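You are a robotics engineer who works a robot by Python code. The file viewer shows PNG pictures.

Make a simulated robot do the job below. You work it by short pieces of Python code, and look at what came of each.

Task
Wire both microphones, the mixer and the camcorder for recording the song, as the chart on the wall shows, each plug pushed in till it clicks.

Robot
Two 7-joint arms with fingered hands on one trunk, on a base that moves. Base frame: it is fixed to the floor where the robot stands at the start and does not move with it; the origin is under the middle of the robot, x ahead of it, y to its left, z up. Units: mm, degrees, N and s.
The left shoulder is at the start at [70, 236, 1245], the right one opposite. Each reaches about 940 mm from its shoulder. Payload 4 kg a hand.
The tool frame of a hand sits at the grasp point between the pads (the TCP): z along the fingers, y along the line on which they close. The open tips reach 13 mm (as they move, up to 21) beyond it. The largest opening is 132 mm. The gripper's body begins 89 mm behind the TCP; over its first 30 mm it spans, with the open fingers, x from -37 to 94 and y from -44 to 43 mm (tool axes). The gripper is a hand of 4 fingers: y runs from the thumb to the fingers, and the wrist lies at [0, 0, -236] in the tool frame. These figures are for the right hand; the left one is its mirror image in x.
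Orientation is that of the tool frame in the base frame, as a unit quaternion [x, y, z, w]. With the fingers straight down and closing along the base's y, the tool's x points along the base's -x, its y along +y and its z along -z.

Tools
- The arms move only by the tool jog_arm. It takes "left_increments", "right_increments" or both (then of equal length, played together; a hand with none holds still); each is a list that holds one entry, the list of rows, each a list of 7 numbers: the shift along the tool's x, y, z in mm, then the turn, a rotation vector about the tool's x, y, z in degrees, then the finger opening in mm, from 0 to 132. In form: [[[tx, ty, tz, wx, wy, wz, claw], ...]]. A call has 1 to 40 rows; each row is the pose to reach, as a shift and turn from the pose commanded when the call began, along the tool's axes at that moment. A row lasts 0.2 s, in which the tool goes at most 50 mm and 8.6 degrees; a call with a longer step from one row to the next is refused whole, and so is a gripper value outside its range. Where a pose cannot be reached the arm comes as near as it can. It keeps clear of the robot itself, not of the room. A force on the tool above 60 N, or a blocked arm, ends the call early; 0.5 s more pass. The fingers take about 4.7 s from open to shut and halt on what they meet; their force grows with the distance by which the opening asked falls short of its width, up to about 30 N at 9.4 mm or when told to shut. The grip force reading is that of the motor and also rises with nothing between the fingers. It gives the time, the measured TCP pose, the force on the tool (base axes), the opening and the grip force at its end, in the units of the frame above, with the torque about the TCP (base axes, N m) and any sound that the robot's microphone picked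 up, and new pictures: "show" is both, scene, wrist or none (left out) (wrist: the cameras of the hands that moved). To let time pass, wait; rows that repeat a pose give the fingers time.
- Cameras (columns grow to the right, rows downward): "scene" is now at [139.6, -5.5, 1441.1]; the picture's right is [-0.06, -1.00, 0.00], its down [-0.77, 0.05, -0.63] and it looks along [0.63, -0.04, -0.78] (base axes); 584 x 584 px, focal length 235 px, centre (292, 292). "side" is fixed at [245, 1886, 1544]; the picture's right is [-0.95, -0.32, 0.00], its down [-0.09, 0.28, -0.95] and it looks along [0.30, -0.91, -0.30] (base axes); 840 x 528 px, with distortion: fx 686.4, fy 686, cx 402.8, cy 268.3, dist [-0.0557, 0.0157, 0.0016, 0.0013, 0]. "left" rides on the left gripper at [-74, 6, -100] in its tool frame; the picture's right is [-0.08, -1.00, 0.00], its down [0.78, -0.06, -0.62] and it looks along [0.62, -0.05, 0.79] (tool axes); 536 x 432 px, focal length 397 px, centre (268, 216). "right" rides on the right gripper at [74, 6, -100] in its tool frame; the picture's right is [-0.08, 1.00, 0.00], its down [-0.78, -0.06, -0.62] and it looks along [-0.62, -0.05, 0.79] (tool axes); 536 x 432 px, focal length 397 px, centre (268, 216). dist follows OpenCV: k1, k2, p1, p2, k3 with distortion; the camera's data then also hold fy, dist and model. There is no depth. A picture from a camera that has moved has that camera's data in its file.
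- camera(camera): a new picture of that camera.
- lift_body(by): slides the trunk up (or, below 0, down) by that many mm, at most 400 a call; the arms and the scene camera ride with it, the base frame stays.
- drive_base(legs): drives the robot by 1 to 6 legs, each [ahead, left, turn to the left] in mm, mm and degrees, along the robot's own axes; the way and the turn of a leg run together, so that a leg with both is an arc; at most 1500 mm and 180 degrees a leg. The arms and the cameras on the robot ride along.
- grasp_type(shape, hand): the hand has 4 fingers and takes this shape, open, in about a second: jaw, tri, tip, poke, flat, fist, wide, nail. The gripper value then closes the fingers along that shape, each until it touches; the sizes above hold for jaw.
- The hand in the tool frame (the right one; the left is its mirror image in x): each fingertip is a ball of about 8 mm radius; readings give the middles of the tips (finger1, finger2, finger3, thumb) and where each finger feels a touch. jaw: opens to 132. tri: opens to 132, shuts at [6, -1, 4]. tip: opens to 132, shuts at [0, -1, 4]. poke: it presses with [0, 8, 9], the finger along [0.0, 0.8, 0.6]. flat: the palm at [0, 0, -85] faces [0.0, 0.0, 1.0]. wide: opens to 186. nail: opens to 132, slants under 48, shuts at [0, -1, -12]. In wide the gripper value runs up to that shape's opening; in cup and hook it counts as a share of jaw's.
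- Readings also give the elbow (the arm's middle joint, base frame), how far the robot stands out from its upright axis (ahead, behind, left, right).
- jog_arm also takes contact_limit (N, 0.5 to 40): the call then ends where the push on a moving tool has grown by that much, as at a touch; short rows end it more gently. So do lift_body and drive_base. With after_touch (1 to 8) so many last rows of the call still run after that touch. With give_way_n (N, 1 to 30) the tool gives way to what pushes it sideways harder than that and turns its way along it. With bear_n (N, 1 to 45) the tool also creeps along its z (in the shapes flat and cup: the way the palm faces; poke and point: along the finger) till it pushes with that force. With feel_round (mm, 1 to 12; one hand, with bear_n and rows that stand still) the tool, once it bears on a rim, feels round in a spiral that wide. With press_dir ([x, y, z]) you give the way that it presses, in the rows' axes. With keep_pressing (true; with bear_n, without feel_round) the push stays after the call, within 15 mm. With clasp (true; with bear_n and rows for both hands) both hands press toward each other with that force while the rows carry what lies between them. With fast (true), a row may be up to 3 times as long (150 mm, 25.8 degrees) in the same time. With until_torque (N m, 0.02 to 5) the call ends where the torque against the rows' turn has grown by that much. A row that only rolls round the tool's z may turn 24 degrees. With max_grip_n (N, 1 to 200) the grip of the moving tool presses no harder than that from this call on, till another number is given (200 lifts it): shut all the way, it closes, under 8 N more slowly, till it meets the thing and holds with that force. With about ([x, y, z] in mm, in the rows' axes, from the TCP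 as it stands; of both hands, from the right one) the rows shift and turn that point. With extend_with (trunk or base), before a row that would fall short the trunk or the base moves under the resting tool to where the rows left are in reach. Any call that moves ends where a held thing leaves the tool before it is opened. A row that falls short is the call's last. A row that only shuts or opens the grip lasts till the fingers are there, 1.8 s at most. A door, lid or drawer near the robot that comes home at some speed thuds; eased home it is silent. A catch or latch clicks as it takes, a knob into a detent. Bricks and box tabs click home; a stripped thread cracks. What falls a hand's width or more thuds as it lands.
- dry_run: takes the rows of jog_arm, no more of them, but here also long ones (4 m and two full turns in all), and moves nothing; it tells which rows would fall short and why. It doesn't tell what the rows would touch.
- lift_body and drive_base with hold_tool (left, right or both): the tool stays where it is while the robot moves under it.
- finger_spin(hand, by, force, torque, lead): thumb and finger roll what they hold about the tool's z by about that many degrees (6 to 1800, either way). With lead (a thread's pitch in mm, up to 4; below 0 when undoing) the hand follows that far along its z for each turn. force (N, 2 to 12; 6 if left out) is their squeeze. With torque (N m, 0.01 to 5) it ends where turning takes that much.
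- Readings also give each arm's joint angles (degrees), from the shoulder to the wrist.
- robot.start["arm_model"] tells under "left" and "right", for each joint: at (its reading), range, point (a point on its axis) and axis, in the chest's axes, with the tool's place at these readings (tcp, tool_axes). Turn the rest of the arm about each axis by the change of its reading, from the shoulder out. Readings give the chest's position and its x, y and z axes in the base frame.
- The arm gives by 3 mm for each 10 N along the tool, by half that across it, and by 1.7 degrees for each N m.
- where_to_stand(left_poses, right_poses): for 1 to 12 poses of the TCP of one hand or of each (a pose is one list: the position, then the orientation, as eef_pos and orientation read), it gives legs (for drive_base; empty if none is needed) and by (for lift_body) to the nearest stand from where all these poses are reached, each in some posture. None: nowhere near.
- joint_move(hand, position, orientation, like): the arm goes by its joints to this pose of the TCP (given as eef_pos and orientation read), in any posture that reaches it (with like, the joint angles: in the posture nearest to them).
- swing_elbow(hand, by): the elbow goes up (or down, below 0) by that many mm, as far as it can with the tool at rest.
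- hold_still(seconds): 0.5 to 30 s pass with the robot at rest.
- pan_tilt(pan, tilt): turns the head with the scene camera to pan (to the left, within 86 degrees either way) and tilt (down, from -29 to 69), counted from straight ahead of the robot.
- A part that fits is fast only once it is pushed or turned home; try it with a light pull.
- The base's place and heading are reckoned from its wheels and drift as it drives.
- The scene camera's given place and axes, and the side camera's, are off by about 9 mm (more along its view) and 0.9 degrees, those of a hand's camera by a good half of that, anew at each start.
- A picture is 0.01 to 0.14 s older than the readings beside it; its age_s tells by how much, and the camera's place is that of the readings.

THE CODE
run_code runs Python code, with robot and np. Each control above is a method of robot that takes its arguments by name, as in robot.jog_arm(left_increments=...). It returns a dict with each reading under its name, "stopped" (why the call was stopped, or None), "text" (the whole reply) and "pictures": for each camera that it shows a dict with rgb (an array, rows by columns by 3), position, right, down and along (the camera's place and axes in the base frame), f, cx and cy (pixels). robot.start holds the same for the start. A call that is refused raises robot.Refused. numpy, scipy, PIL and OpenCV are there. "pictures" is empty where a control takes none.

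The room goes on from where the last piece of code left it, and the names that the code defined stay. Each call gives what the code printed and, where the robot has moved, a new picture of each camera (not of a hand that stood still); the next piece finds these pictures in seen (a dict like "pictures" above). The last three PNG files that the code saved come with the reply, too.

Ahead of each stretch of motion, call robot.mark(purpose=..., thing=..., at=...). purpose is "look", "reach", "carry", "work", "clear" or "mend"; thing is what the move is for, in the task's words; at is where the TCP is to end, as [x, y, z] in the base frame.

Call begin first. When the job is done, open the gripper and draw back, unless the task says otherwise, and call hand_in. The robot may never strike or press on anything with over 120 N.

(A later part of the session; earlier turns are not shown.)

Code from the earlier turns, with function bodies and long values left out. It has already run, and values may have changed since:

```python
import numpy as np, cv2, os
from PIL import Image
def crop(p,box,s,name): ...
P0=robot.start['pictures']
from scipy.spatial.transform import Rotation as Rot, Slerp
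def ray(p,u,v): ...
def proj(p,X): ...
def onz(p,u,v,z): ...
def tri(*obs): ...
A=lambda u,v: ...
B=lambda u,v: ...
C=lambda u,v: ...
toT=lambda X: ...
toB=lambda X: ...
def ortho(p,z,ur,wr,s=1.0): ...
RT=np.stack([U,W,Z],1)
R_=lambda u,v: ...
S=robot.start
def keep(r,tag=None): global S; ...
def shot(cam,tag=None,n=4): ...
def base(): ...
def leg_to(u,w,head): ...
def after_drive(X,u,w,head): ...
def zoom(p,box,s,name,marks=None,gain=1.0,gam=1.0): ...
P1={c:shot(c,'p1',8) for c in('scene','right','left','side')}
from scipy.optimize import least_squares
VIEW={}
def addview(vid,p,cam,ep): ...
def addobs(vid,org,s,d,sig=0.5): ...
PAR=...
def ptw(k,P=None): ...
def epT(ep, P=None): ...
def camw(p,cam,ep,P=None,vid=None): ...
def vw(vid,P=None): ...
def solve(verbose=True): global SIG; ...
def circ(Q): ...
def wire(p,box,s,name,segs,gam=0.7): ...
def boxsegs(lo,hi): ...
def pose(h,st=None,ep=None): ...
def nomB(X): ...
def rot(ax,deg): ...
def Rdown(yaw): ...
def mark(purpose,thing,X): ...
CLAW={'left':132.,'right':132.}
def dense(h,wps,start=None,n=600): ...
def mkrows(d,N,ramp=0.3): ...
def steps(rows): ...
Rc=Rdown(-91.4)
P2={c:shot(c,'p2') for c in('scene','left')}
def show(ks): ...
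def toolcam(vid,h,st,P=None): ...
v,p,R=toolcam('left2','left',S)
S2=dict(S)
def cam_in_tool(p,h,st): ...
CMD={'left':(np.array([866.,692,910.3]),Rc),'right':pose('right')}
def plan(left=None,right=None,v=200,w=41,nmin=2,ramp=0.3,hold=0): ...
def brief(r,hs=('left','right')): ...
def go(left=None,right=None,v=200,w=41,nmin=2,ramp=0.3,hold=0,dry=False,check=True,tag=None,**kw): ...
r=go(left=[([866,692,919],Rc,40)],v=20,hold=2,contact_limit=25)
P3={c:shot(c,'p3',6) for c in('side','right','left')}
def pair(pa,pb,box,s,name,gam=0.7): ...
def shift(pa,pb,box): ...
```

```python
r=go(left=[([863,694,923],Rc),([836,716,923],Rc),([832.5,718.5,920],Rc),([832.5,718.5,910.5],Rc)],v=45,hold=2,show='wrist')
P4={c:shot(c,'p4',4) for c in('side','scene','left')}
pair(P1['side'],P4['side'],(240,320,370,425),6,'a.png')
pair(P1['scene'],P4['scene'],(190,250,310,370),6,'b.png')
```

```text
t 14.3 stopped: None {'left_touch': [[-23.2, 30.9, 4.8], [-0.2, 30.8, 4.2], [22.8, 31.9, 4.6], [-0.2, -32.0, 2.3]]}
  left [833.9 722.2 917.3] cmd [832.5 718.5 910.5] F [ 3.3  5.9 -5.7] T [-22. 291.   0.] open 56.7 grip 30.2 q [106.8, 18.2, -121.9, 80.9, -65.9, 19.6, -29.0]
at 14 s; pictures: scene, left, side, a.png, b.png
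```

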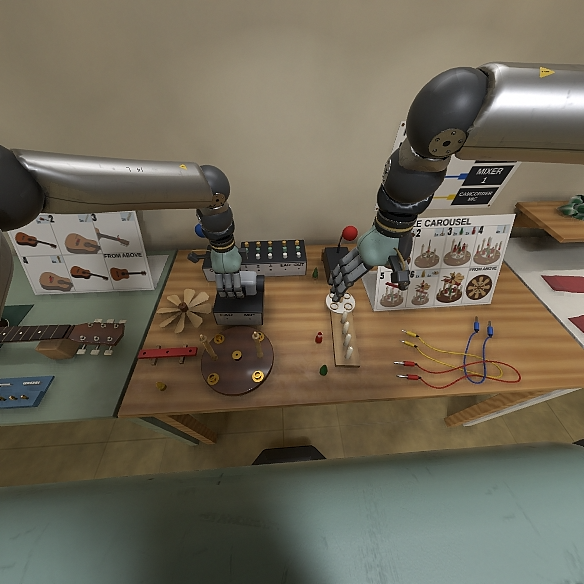

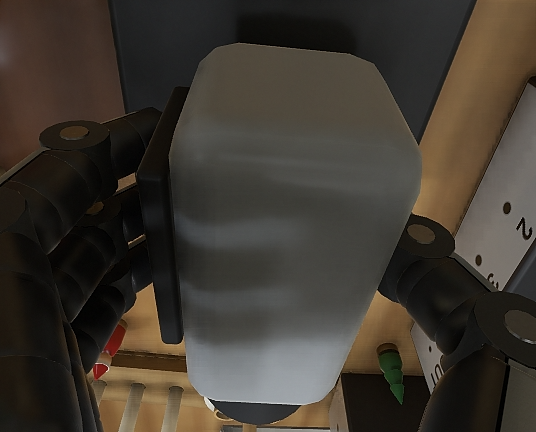

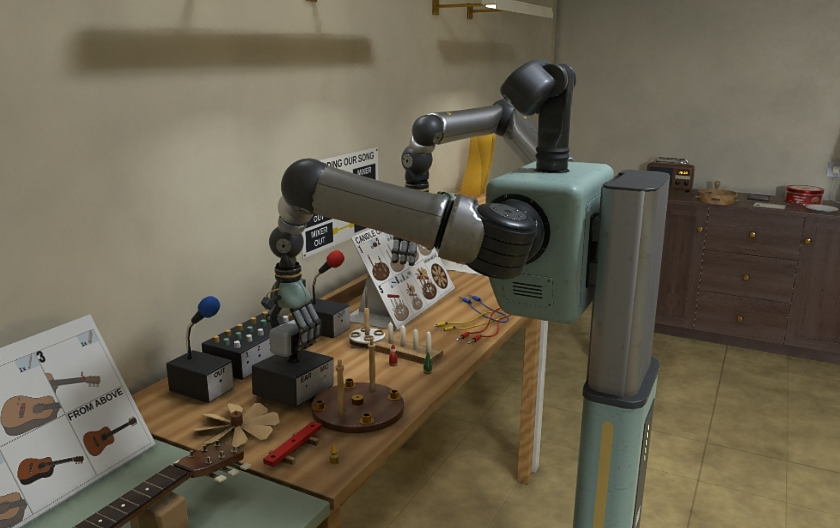

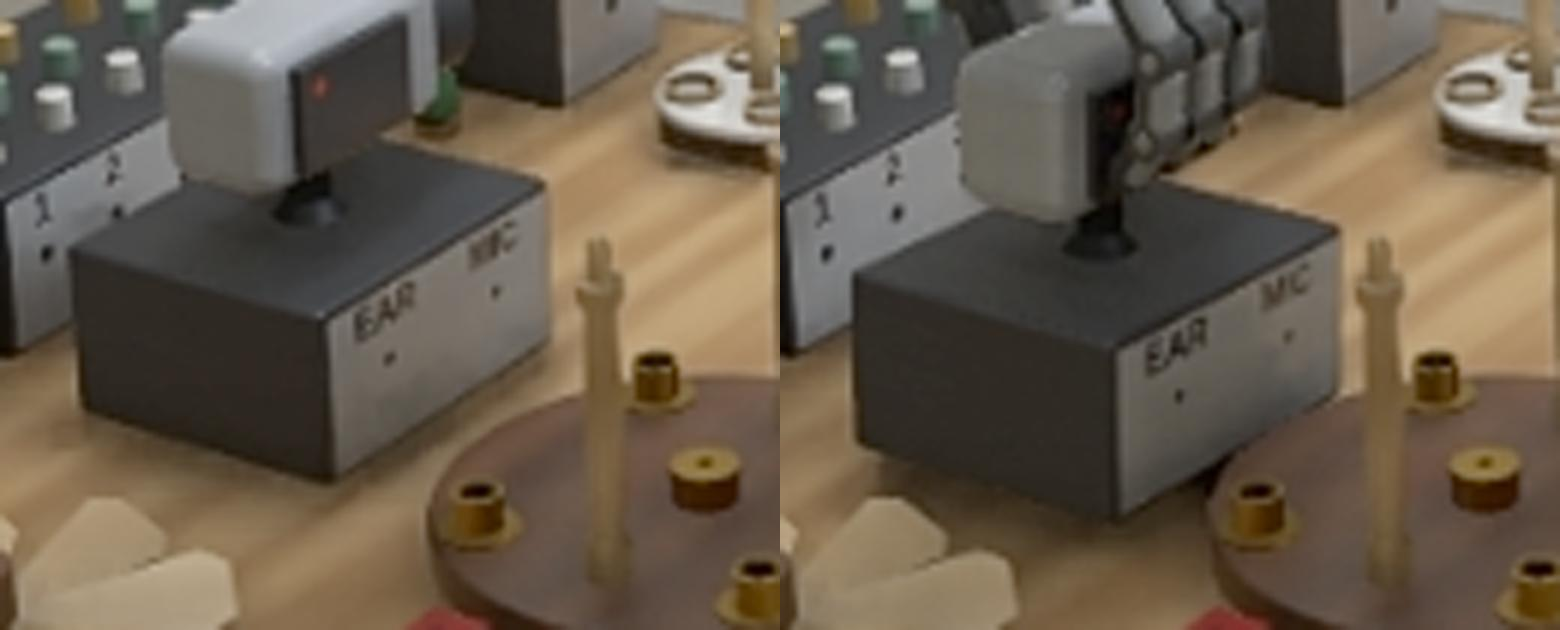

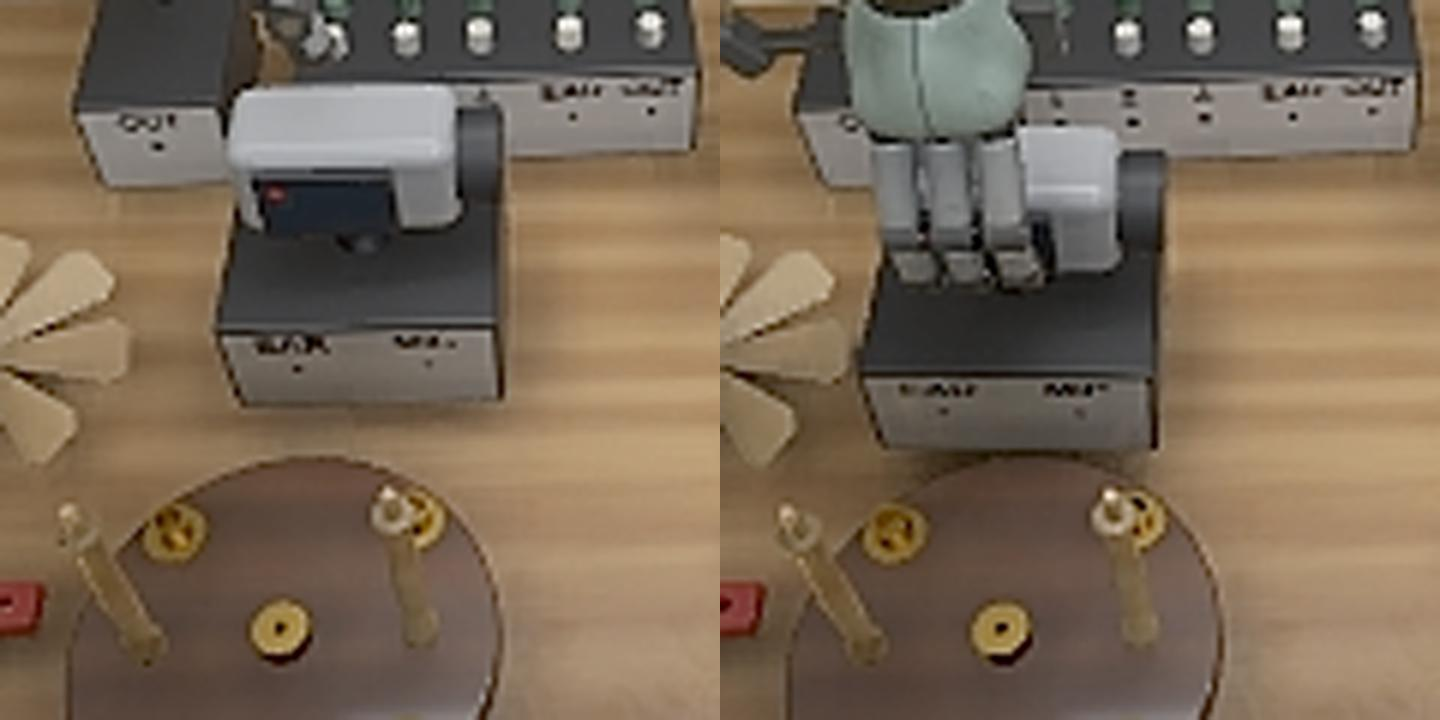

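```python
def fitbox(t,obs,x0,level=False):
    def loc(n):
        if n[0]=='s': return np.array([-PAR['D'][0]/2,PAR['o:'+t+n][0],PAR['hs'][0]])
        return np.array([PAR['D'][0]/2*(-1 if n[0]=='F' else 1),PAR['W:'+t][0]/2*(1 if n[1]=='L' else -1),PAR['H'][0] if n[2]=='t' else 0])
    def res(x):
        R=Rot.from_rotvec(x[3:],degrees=True)
        r=np.concatenate([proj(v,x[:3]+R.apply(loc(n)))-q for v,n,q in obs])
        return np.r_[r,(10*np.array([x[2]-PAR['zt'][0],x[3],x[4]]) if level else [])]
    s=least_squares(res,x0);return s.x,np.sqrt((s.fun**2).mean())
vs=vw('side');vc=camw(P4['scene'],'scene',1)
ob=[(vs,n,(240+(q[0]-780)/6,320+q[1]/6)) for n,q in{'FLt':(1113,346),'FLb':(1114,522),'FRt':(1340,227),'FRb':(1338,395),'BLt':(852,272),'BLb':(856,443),'sEAR':(1179,396),'sMIC':(1287,335)}.items()]
ob+=[(vc,n,(190+(q[0]-720)/6,250+q[1]/6)) for n,q in{'FLt':(857,372),'FLb':(882,450),'FRt':(1157,372),'FRb':(1160,451),'sEAR':(942,411),'sMIC':(1079,413)}.items()]
x,e=fitbox('cc',ob,[833,713,780,0,0,0]);cc0=(ptw('cc.FLb')+ptw('cc.BRb'))/2;print(x,e,cc0,x[:3]-cc0)
print(Rot.from_matrix(pose('left')[1]@Rc.T).as_rotvec(degrees=True))
print(r['text'])
```

```text
[838.  721.9 782.3   4.2   0.1  -1. ] 0.30525941209207885 [867.6 683.8 778.4] [-29.6  38.    3.9]
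[-0.2 -0.   0.2]
clock: 14.3
left_eef_pos: [947.7, 565.4, 917.3]
left_orientation: [-0.638, 0.77, -0.001, -0.001]
left_wrist_force: [4.9, 5.7, -4.9]
left_mean force: [4.31, 5.23, -5.7]
left_torque: [0.03, 0.29, 0.0]
left_gripper_width: 56.7
left_grasp_force: 30.2
left_shape: jaw
left_fingertips: [[-23.5, 35.8, 5.4], [0.0, 35.6, 5.1], [23.3, 36.8, 4.9], [-0.2, -37.6, 2.6]]
left_touch: [[-23.2, 30.9, 4.8], [-0.2, 30.8, 4.2], [22.8, 31.9, 4.6], [-0.2, -32.0, 2.3]]
left_joint angles: [106.8, 18.2, -121.9, 80.9, -65.9, 19.6, -29.0]
left_elbow: [770.4, 782.4, 1324.6]
right_eef_pos: [737.6, 269.9, 1069.4]
right_orientation: [0.081, 0.997, 0.0, -0.002]
right_wrist_force: [-0.9, 0.8, -0.2]
right_mean force: [0.0, 0.2, -0.26]
right_torque: [0.01, 0.02, 0.02]
right_gripper_width: 132.0
right_grasp_force: 0.2
right_shape: jaw
right_fingertips: [[22.8, 73.8, 5.7], [-0.1, 73.8, 4.6], [-23.0, 73.7, 4.8], [-0.4, -75.0, 3.8]]
right_joint angles: [123.6, 41.9, -105.5, 121.1, -83.8, 24.9, 77.2]
right_elbow: [558.6, 40.9, 1392.3]
left joints allow a turn about the tool's z of: [150.0, -210.0]
trunk travel left (down, up): [-725.0, 215.0]
robot x, y, heading: [328.3, 527.2, -9.3]
stands out: [681.0, 288.0, 403.0, 518.0]
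chest position: [331.8, 527.0, 1245.7]
chest axes: [[0.9873, -0.1589, -0.0051], [0.1589, 0.9873, -0.0006], [0.0051, -0.0002, 1.0]]
head pan, tilt: [-3.5, 50.6]
at 14 s; pictures: none, as the robot has not moved
```

```python
c=CMD['left'][0].copy()
mark('carry','camcorder',[831,721,911])
r=go(left=[(c+[0,0,6],Rc),(c+[-2,-9,6.5],Rc),(c+[-2,-9,0],Rc),(c+[-2,1,-7],Rc)],v=30,hold=2,show='wrist')
P5={c:shot(c,'p5',4) for c in('side','scene','left')}
pair(P1['side'],P5['side'],(240,320,370,425),6,'a.png')
pair(P1['scene'],P5['scene'],(190,250,310,370),6,'b.png')
```

```text
t 16.4 stopped: None {'left_touch': [[-22.6, 30.3, 5.2], [0.3, 30.6, 4.5], [22.8, 31.0, 5.0], [0.6, -33.1, 3.5]]}
  left [833.2 724.8 914.5] cmd [830.5 719.5 903.5] F [ 3.5 10.9  3.5] T [-84. 239. -70.] open 56.7 grip 30.4 q [106.6, 18.6, -122.2, 81.2, -65.3, 19.1, -28.9]
at 16 s; pictures: scene, side, a.png, b.png
```

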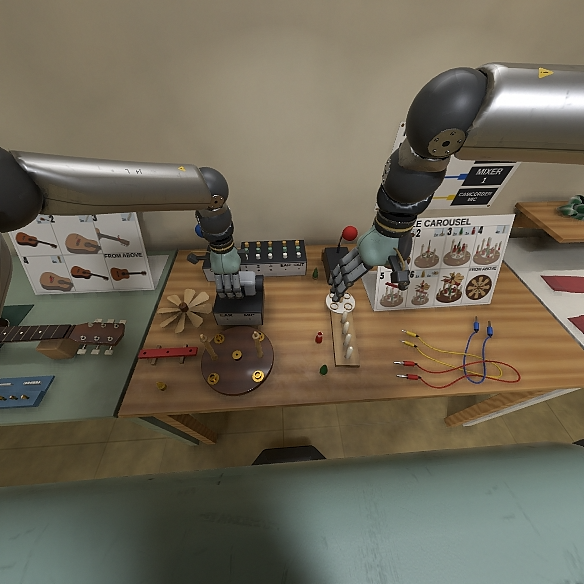

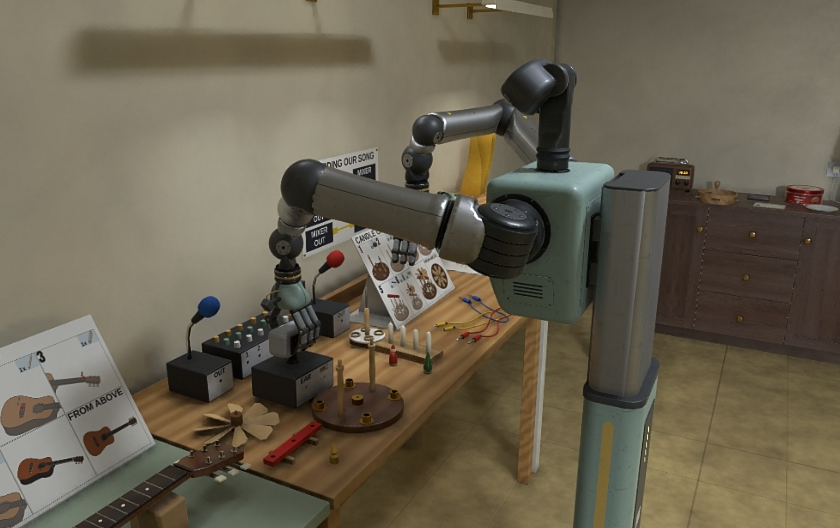

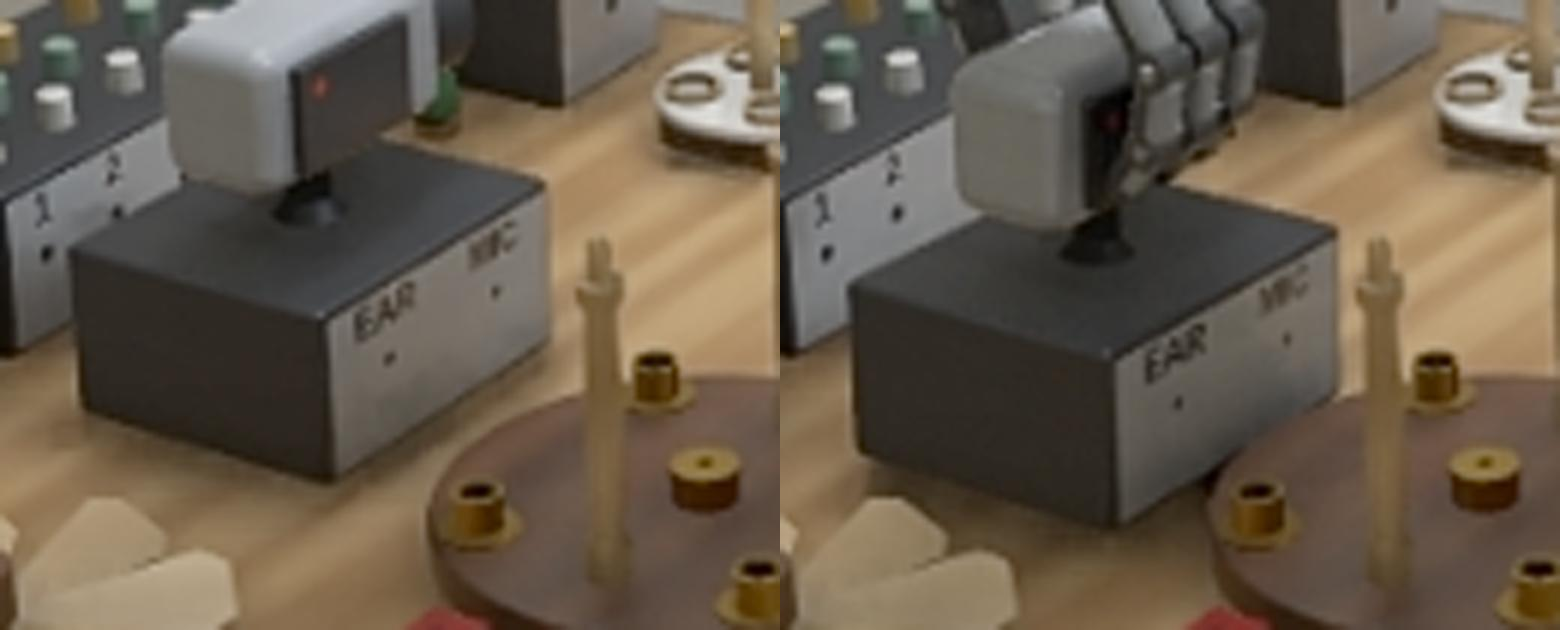

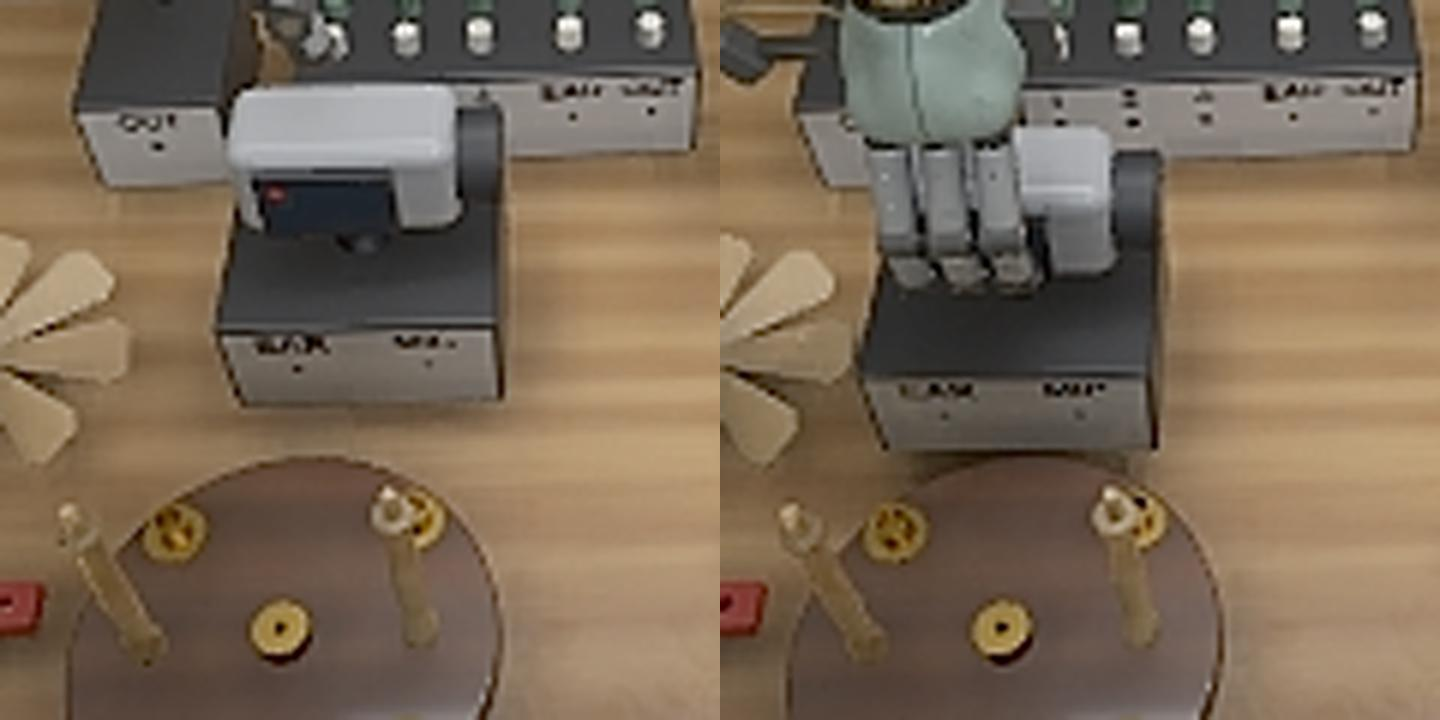

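```python
c=CMD['left'][0].copy()
mark('mend','camcorder',[831,720,911])
r=go(left=[(c+[0,0,17],Rc),(c+[-1,-10,19],Rc)],v=40,hold=2,show='none')
p=shot('side');q=shot('scene')
pair(P1['side'],p,(240,320,370,425),6,'a.png');pair(P1['scene'],q,(190,250,310,370),6,'b.png')
```

```text
t 18.6 stopped: None {'left_touch': [[-23.3, 30.8, 4.9], [-0.2, 30.8, 5.3], [23.9, 31.0, 4.9], [0.2, -32.6, 3.3]]}
  left [829.  708.6 923. ] cmd [829.5 709.5 922.5] F [ -0.1  -0.1 -19.6] T [ 73. 105.   0.] open 56.9 grip 29.9 q [107.3, 17.6, -121.0, 82.3, -66.5, 19.4, -27.3]
at 19 s; pictures: scene, left, side, a.png, b.png
```

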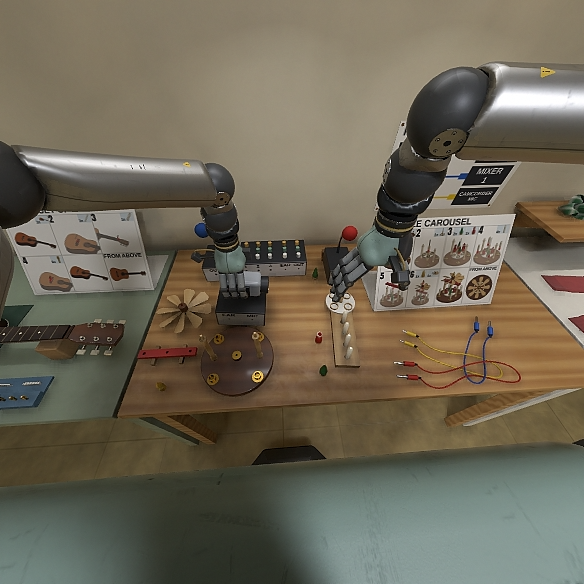

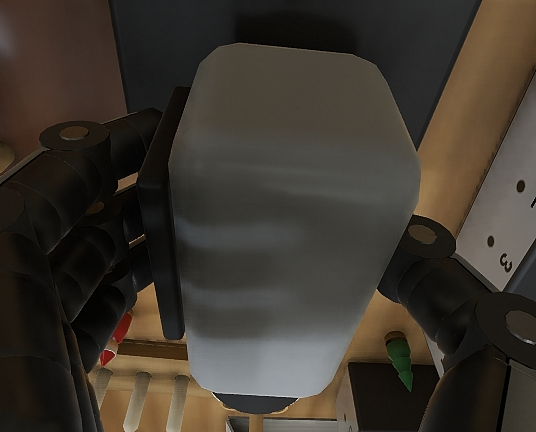

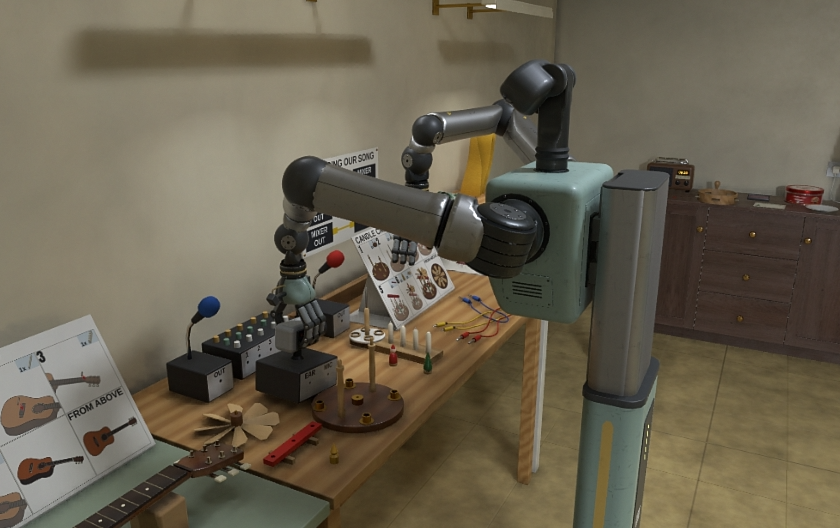

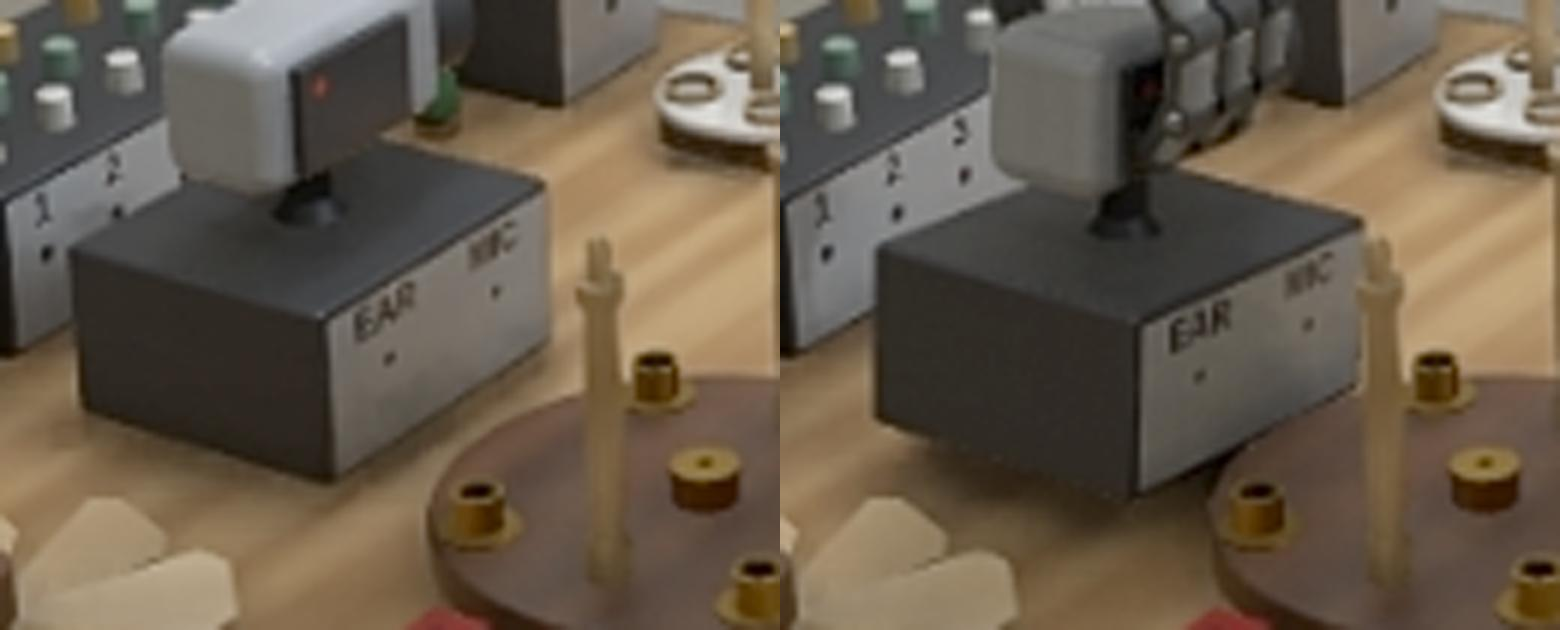

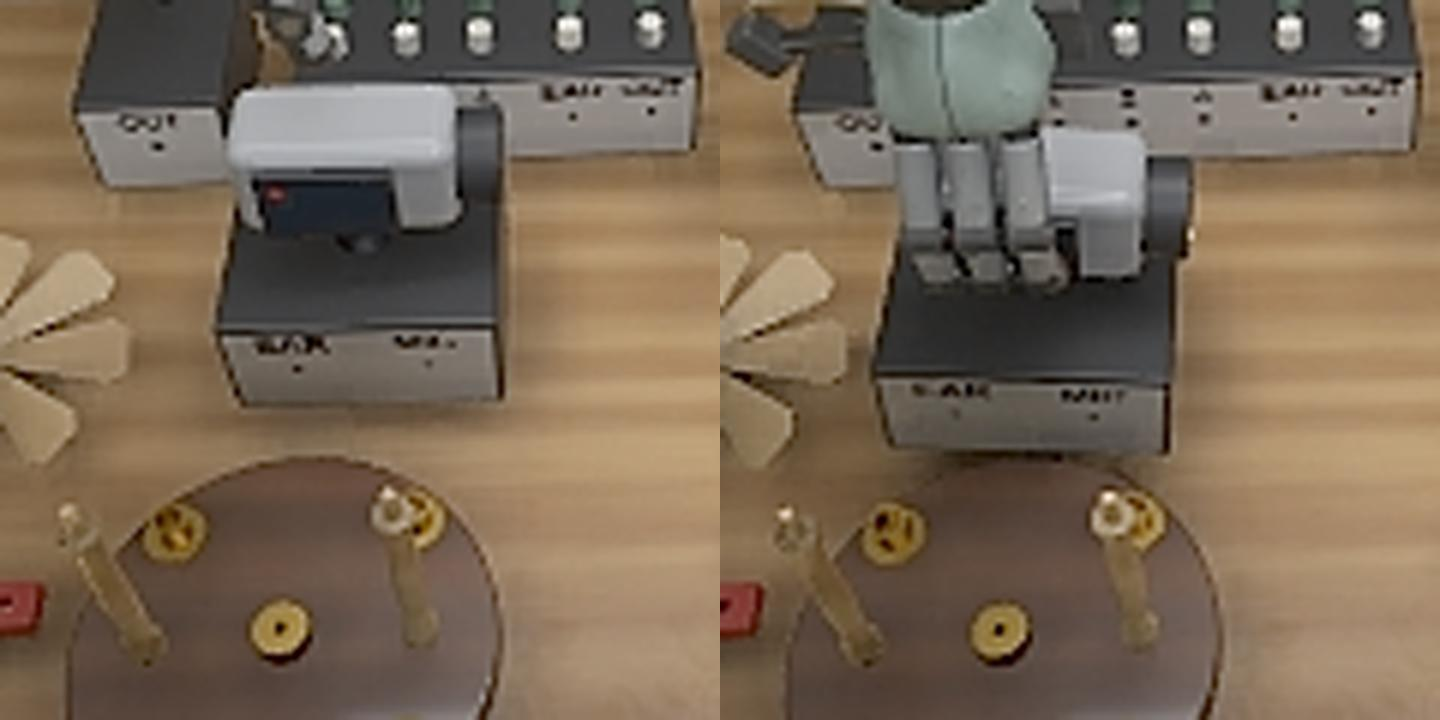

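```python
vc=camw(q,'scene',1)
ob=[(vs,n,(240+(a[0]-780)/6,320+a[1]/6)) for n,a in{'FLt':(1138,323),'FLb':(1135,498),'FRt':(1365,220),'FRb':(1358,385),'BLt':(876,247),'BLb':(874,418),'sEAR':(1200,375),'sMIC':(1308,324)}.items()]
ob+=[(vc,n,(190+(a[0]-720)/6,250+a[1]/6)) for n,a in{'FLt':(872,373),'FLb':(890,450),'FRt':(1173,379),'FRb':(1170,455),'sEAR':(956,413),'sMIC':(1094,417)}.items()]
x,e=fitbox('cc',ob,[833,713,780,0,0,0]);print(x,e,x[:3]-cc0)
```

```text
[833.9 714.4 787.1   6.2  -0.4  -1.1] 0.2394753768085109 [-33.7  30.6   8.7]
at 19 s; pictures: none, as the robot has not moved
```

```python
c=CMD['left'][0].copy()
mark('carry','camcorder',[830,721,912])
r=go(left=[(c+[0.5,-2,-1],Rc),(c+[0.5,-2,-7],Rc),(c+[0.5,11.5,-17],Rc)],v=30,hold=2,show='none')
p=shot('side');q=shot('scene')
pair(P1['side'],p,(240,320,370,425),6,'a.png');pair(P1['scene'],q,(190,250,310,370),6,'b.png')
```

```text
t 20.4 stopped: None {'left_touch': [[-23.2, 30.8, 4.1], [0.0, 31.2, 4.9], [23.2, 31.2, 4.4], [0.6, -32.5, 2.5]]}
  left [831.1 720.4 911.6] cmd [830.  721.  905.5] F [ 2.5  2.1 -6.1] T [-208.  308.   50.] open 56.9 grip 29.6 q [106.3, 18.8, -121.8, 81.7, -65.3, 19.0, -28.6]
at 20 s; pictures: scene, left, side, a.png, b.png
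```

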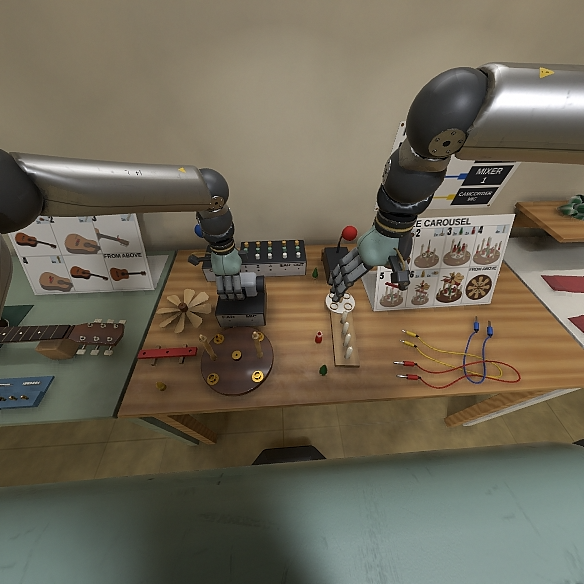

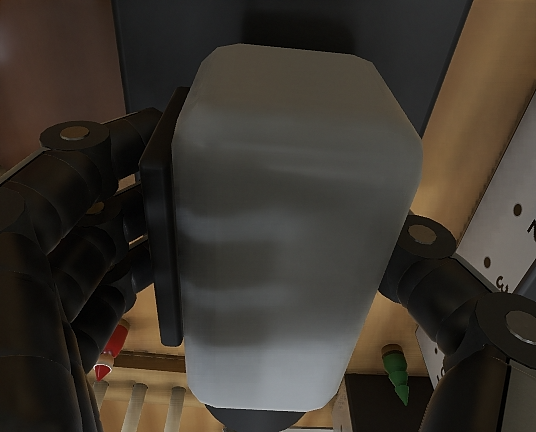

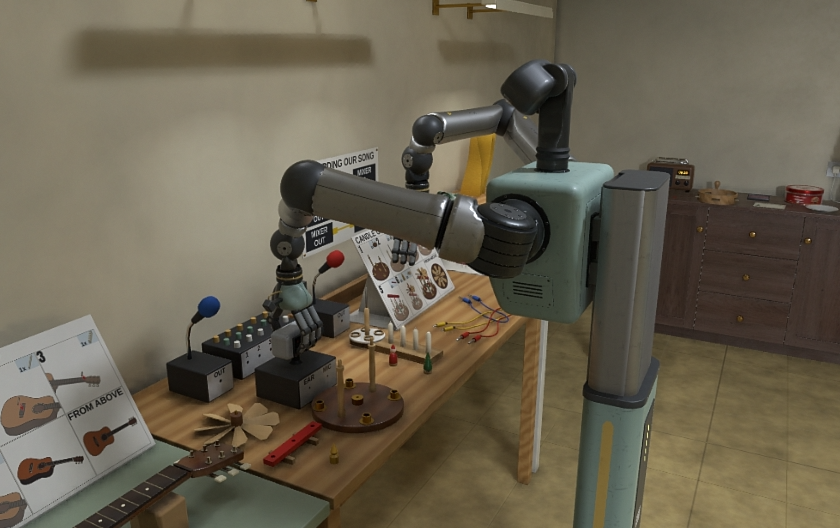

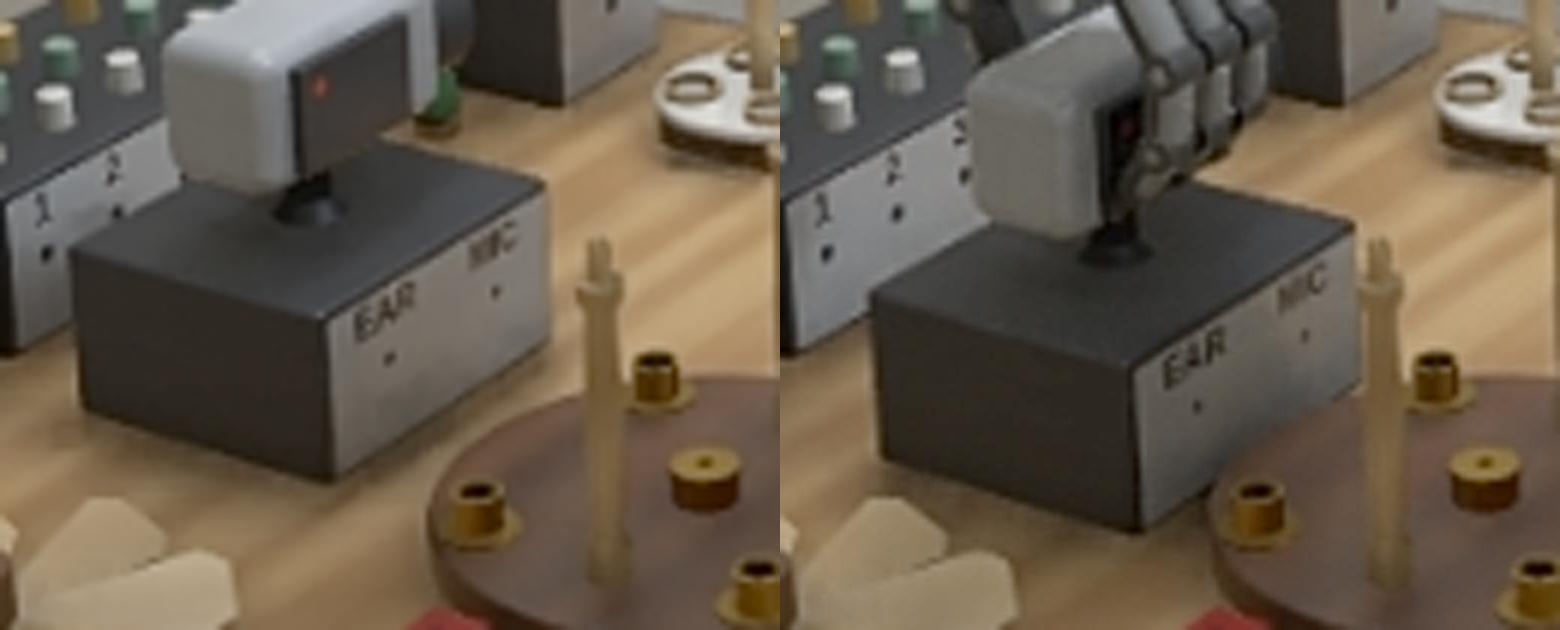

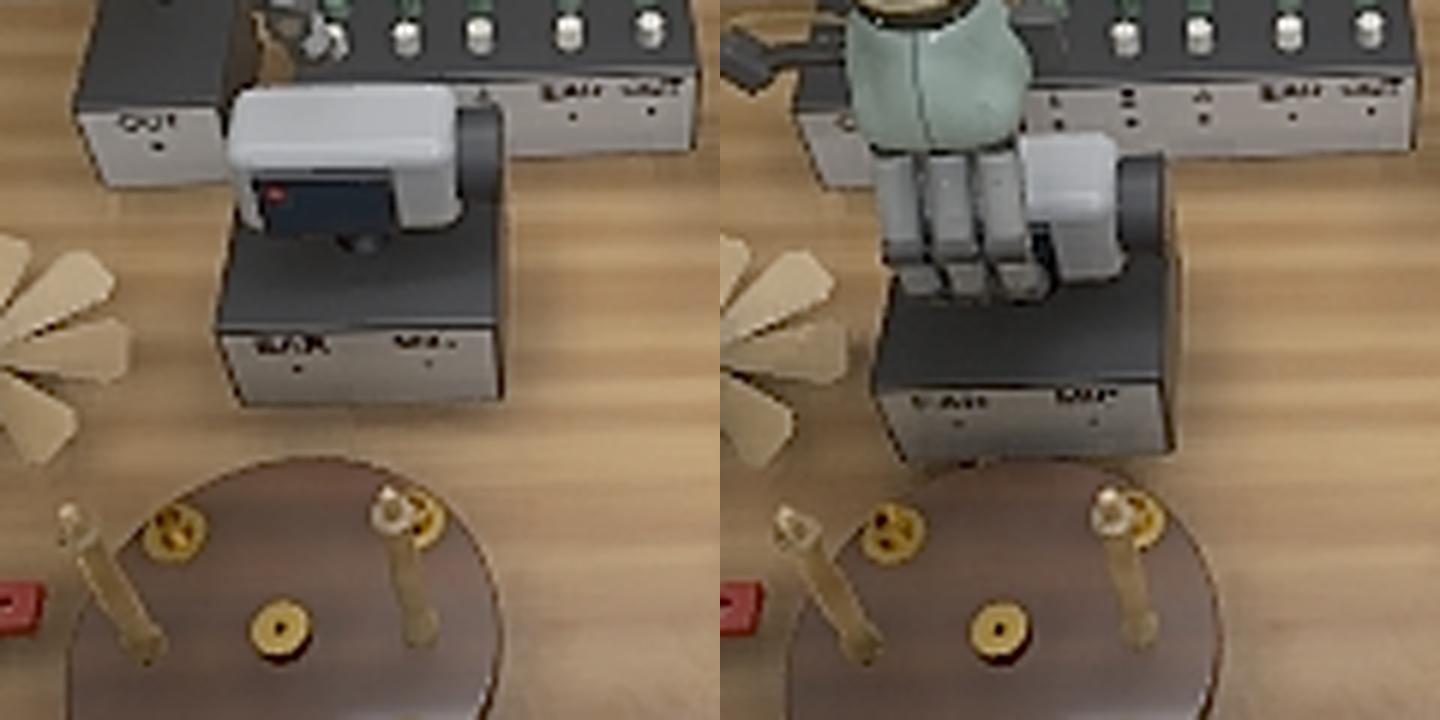

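```python
mark('clear','camcorder',[720,800,1090])
r=go(left=[(CMD['left'][0]+[0,0,-1],Rc,84)],nmin=1,show='none')
CMD['left']=(pose('left')[0],Rc)
r=go(left=[([830,721,975],Rc),([800,745,1050],Rdown(-60)),([720,800,1090],Rdown(0))],show='none')
mark('reach','red lead plug',[612,221,790])
r=keep(robot.grasp_type(shape='nail',hand='right'));print(r['text'])
P6={c:shot(c,'p6',4) for c in('side','scene','left','right')};S6=dict(S)
zoom(P6['left'],(0,0,536,432),2.8,'a.png',gam=0.7)
pair(P1['scene'],P6['scene'],(300,200,430,320),6,'b.png')
pair(P1['side'],P6['side'],(370,180,450,280),8,'c.png')
```

```text
t 21.1 stopped: None {'left_touch': [None, None, None, [0.4, -33.6, 3.3]]}
  left [828.9 720.7 907.6] cmd [830.  721.  904.5] F [ 1.7 -1.1  1.1] T [ -8. -12.  50.] open 61.1 grip 0.1 q [105.7, 18.7, -121.9, 81.8, -64.9, 18.1, -28.4]
t 25.4 stopped: None {}
  left [ 717.6  799.7 1088.2] cmd [ 720.  800. 1090.] F [-0.9 -0.4 -0.1] T [ 6. 21. 10.] open 81.4 grip 0.1 q [135.0, 37.6, -122.8, 111.5, -74.6, 30.7, 67.9]
clock: 26.3
left_eef_pos: [845.9, 661.1, 1088.2]
left_orientation: [0.997, -0.08, 0.001, 0.001]
left_wrist_force: [0.1, -0.4, 0.0]
left_torque: [0.01, 0.03, -0.01]
left_gripper_width: 81.4
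left_grasp_force: 0.0
left_shape: jaw
left_fingertips: [[-23.3, 50.1, 4.1], [0.2, 48.3, 6.3], [23.1, 48.4, 4.1], [0.1, -52.1, 4.2]]
left_joint angles: [135.0, 37.6, -122.8, 111.5, -74.6, 30.7, 67.9]
left_elbow: [677.9, 903.7, 1439.6]
right_eef_pos: [737.3, 269.8, 1069.5]
right_orientation: [0.081, 0.997, 0.0, -0.001]
right_wrist_force: [0.1, 0.6, -1.2]
right_torque: [-0.03, 0.05, 0.03]
right_gripper_width: 132.1
right_grasp_force: 0.1
right_shape: nail
right_fingertips: [[22.2, 100.2, -10.3], [-0.1, 73.8, 4.6], [-22.9, 101.3, -10.5], [0.4, -75.3, 4.5]]
right_joint angles: [123.5, 41.8, -105.6, 120.8, -83.7, 24.8, 77.0]
right_elbow: [558.3, 42.7, 1392.5]
trunk travel left (down, up): [-725.0, 215.0]
robot x, y, heading: [328.3, 527.1, -9.4]
stands out: [544.0, 288.0, 506.0, 518.0]
chest position: [330.5, 526.1, 1245.3]
chest axes: [[0.9873, -0.159, -0.0034], [0.159, 0.9873, 0.0], [0.0033, -0.0005, 1.0]]
head pan, tilt: [-3.5, 50.6]
at 26 s; pictures: scene, left, side, a.png, b.png, c.png
```

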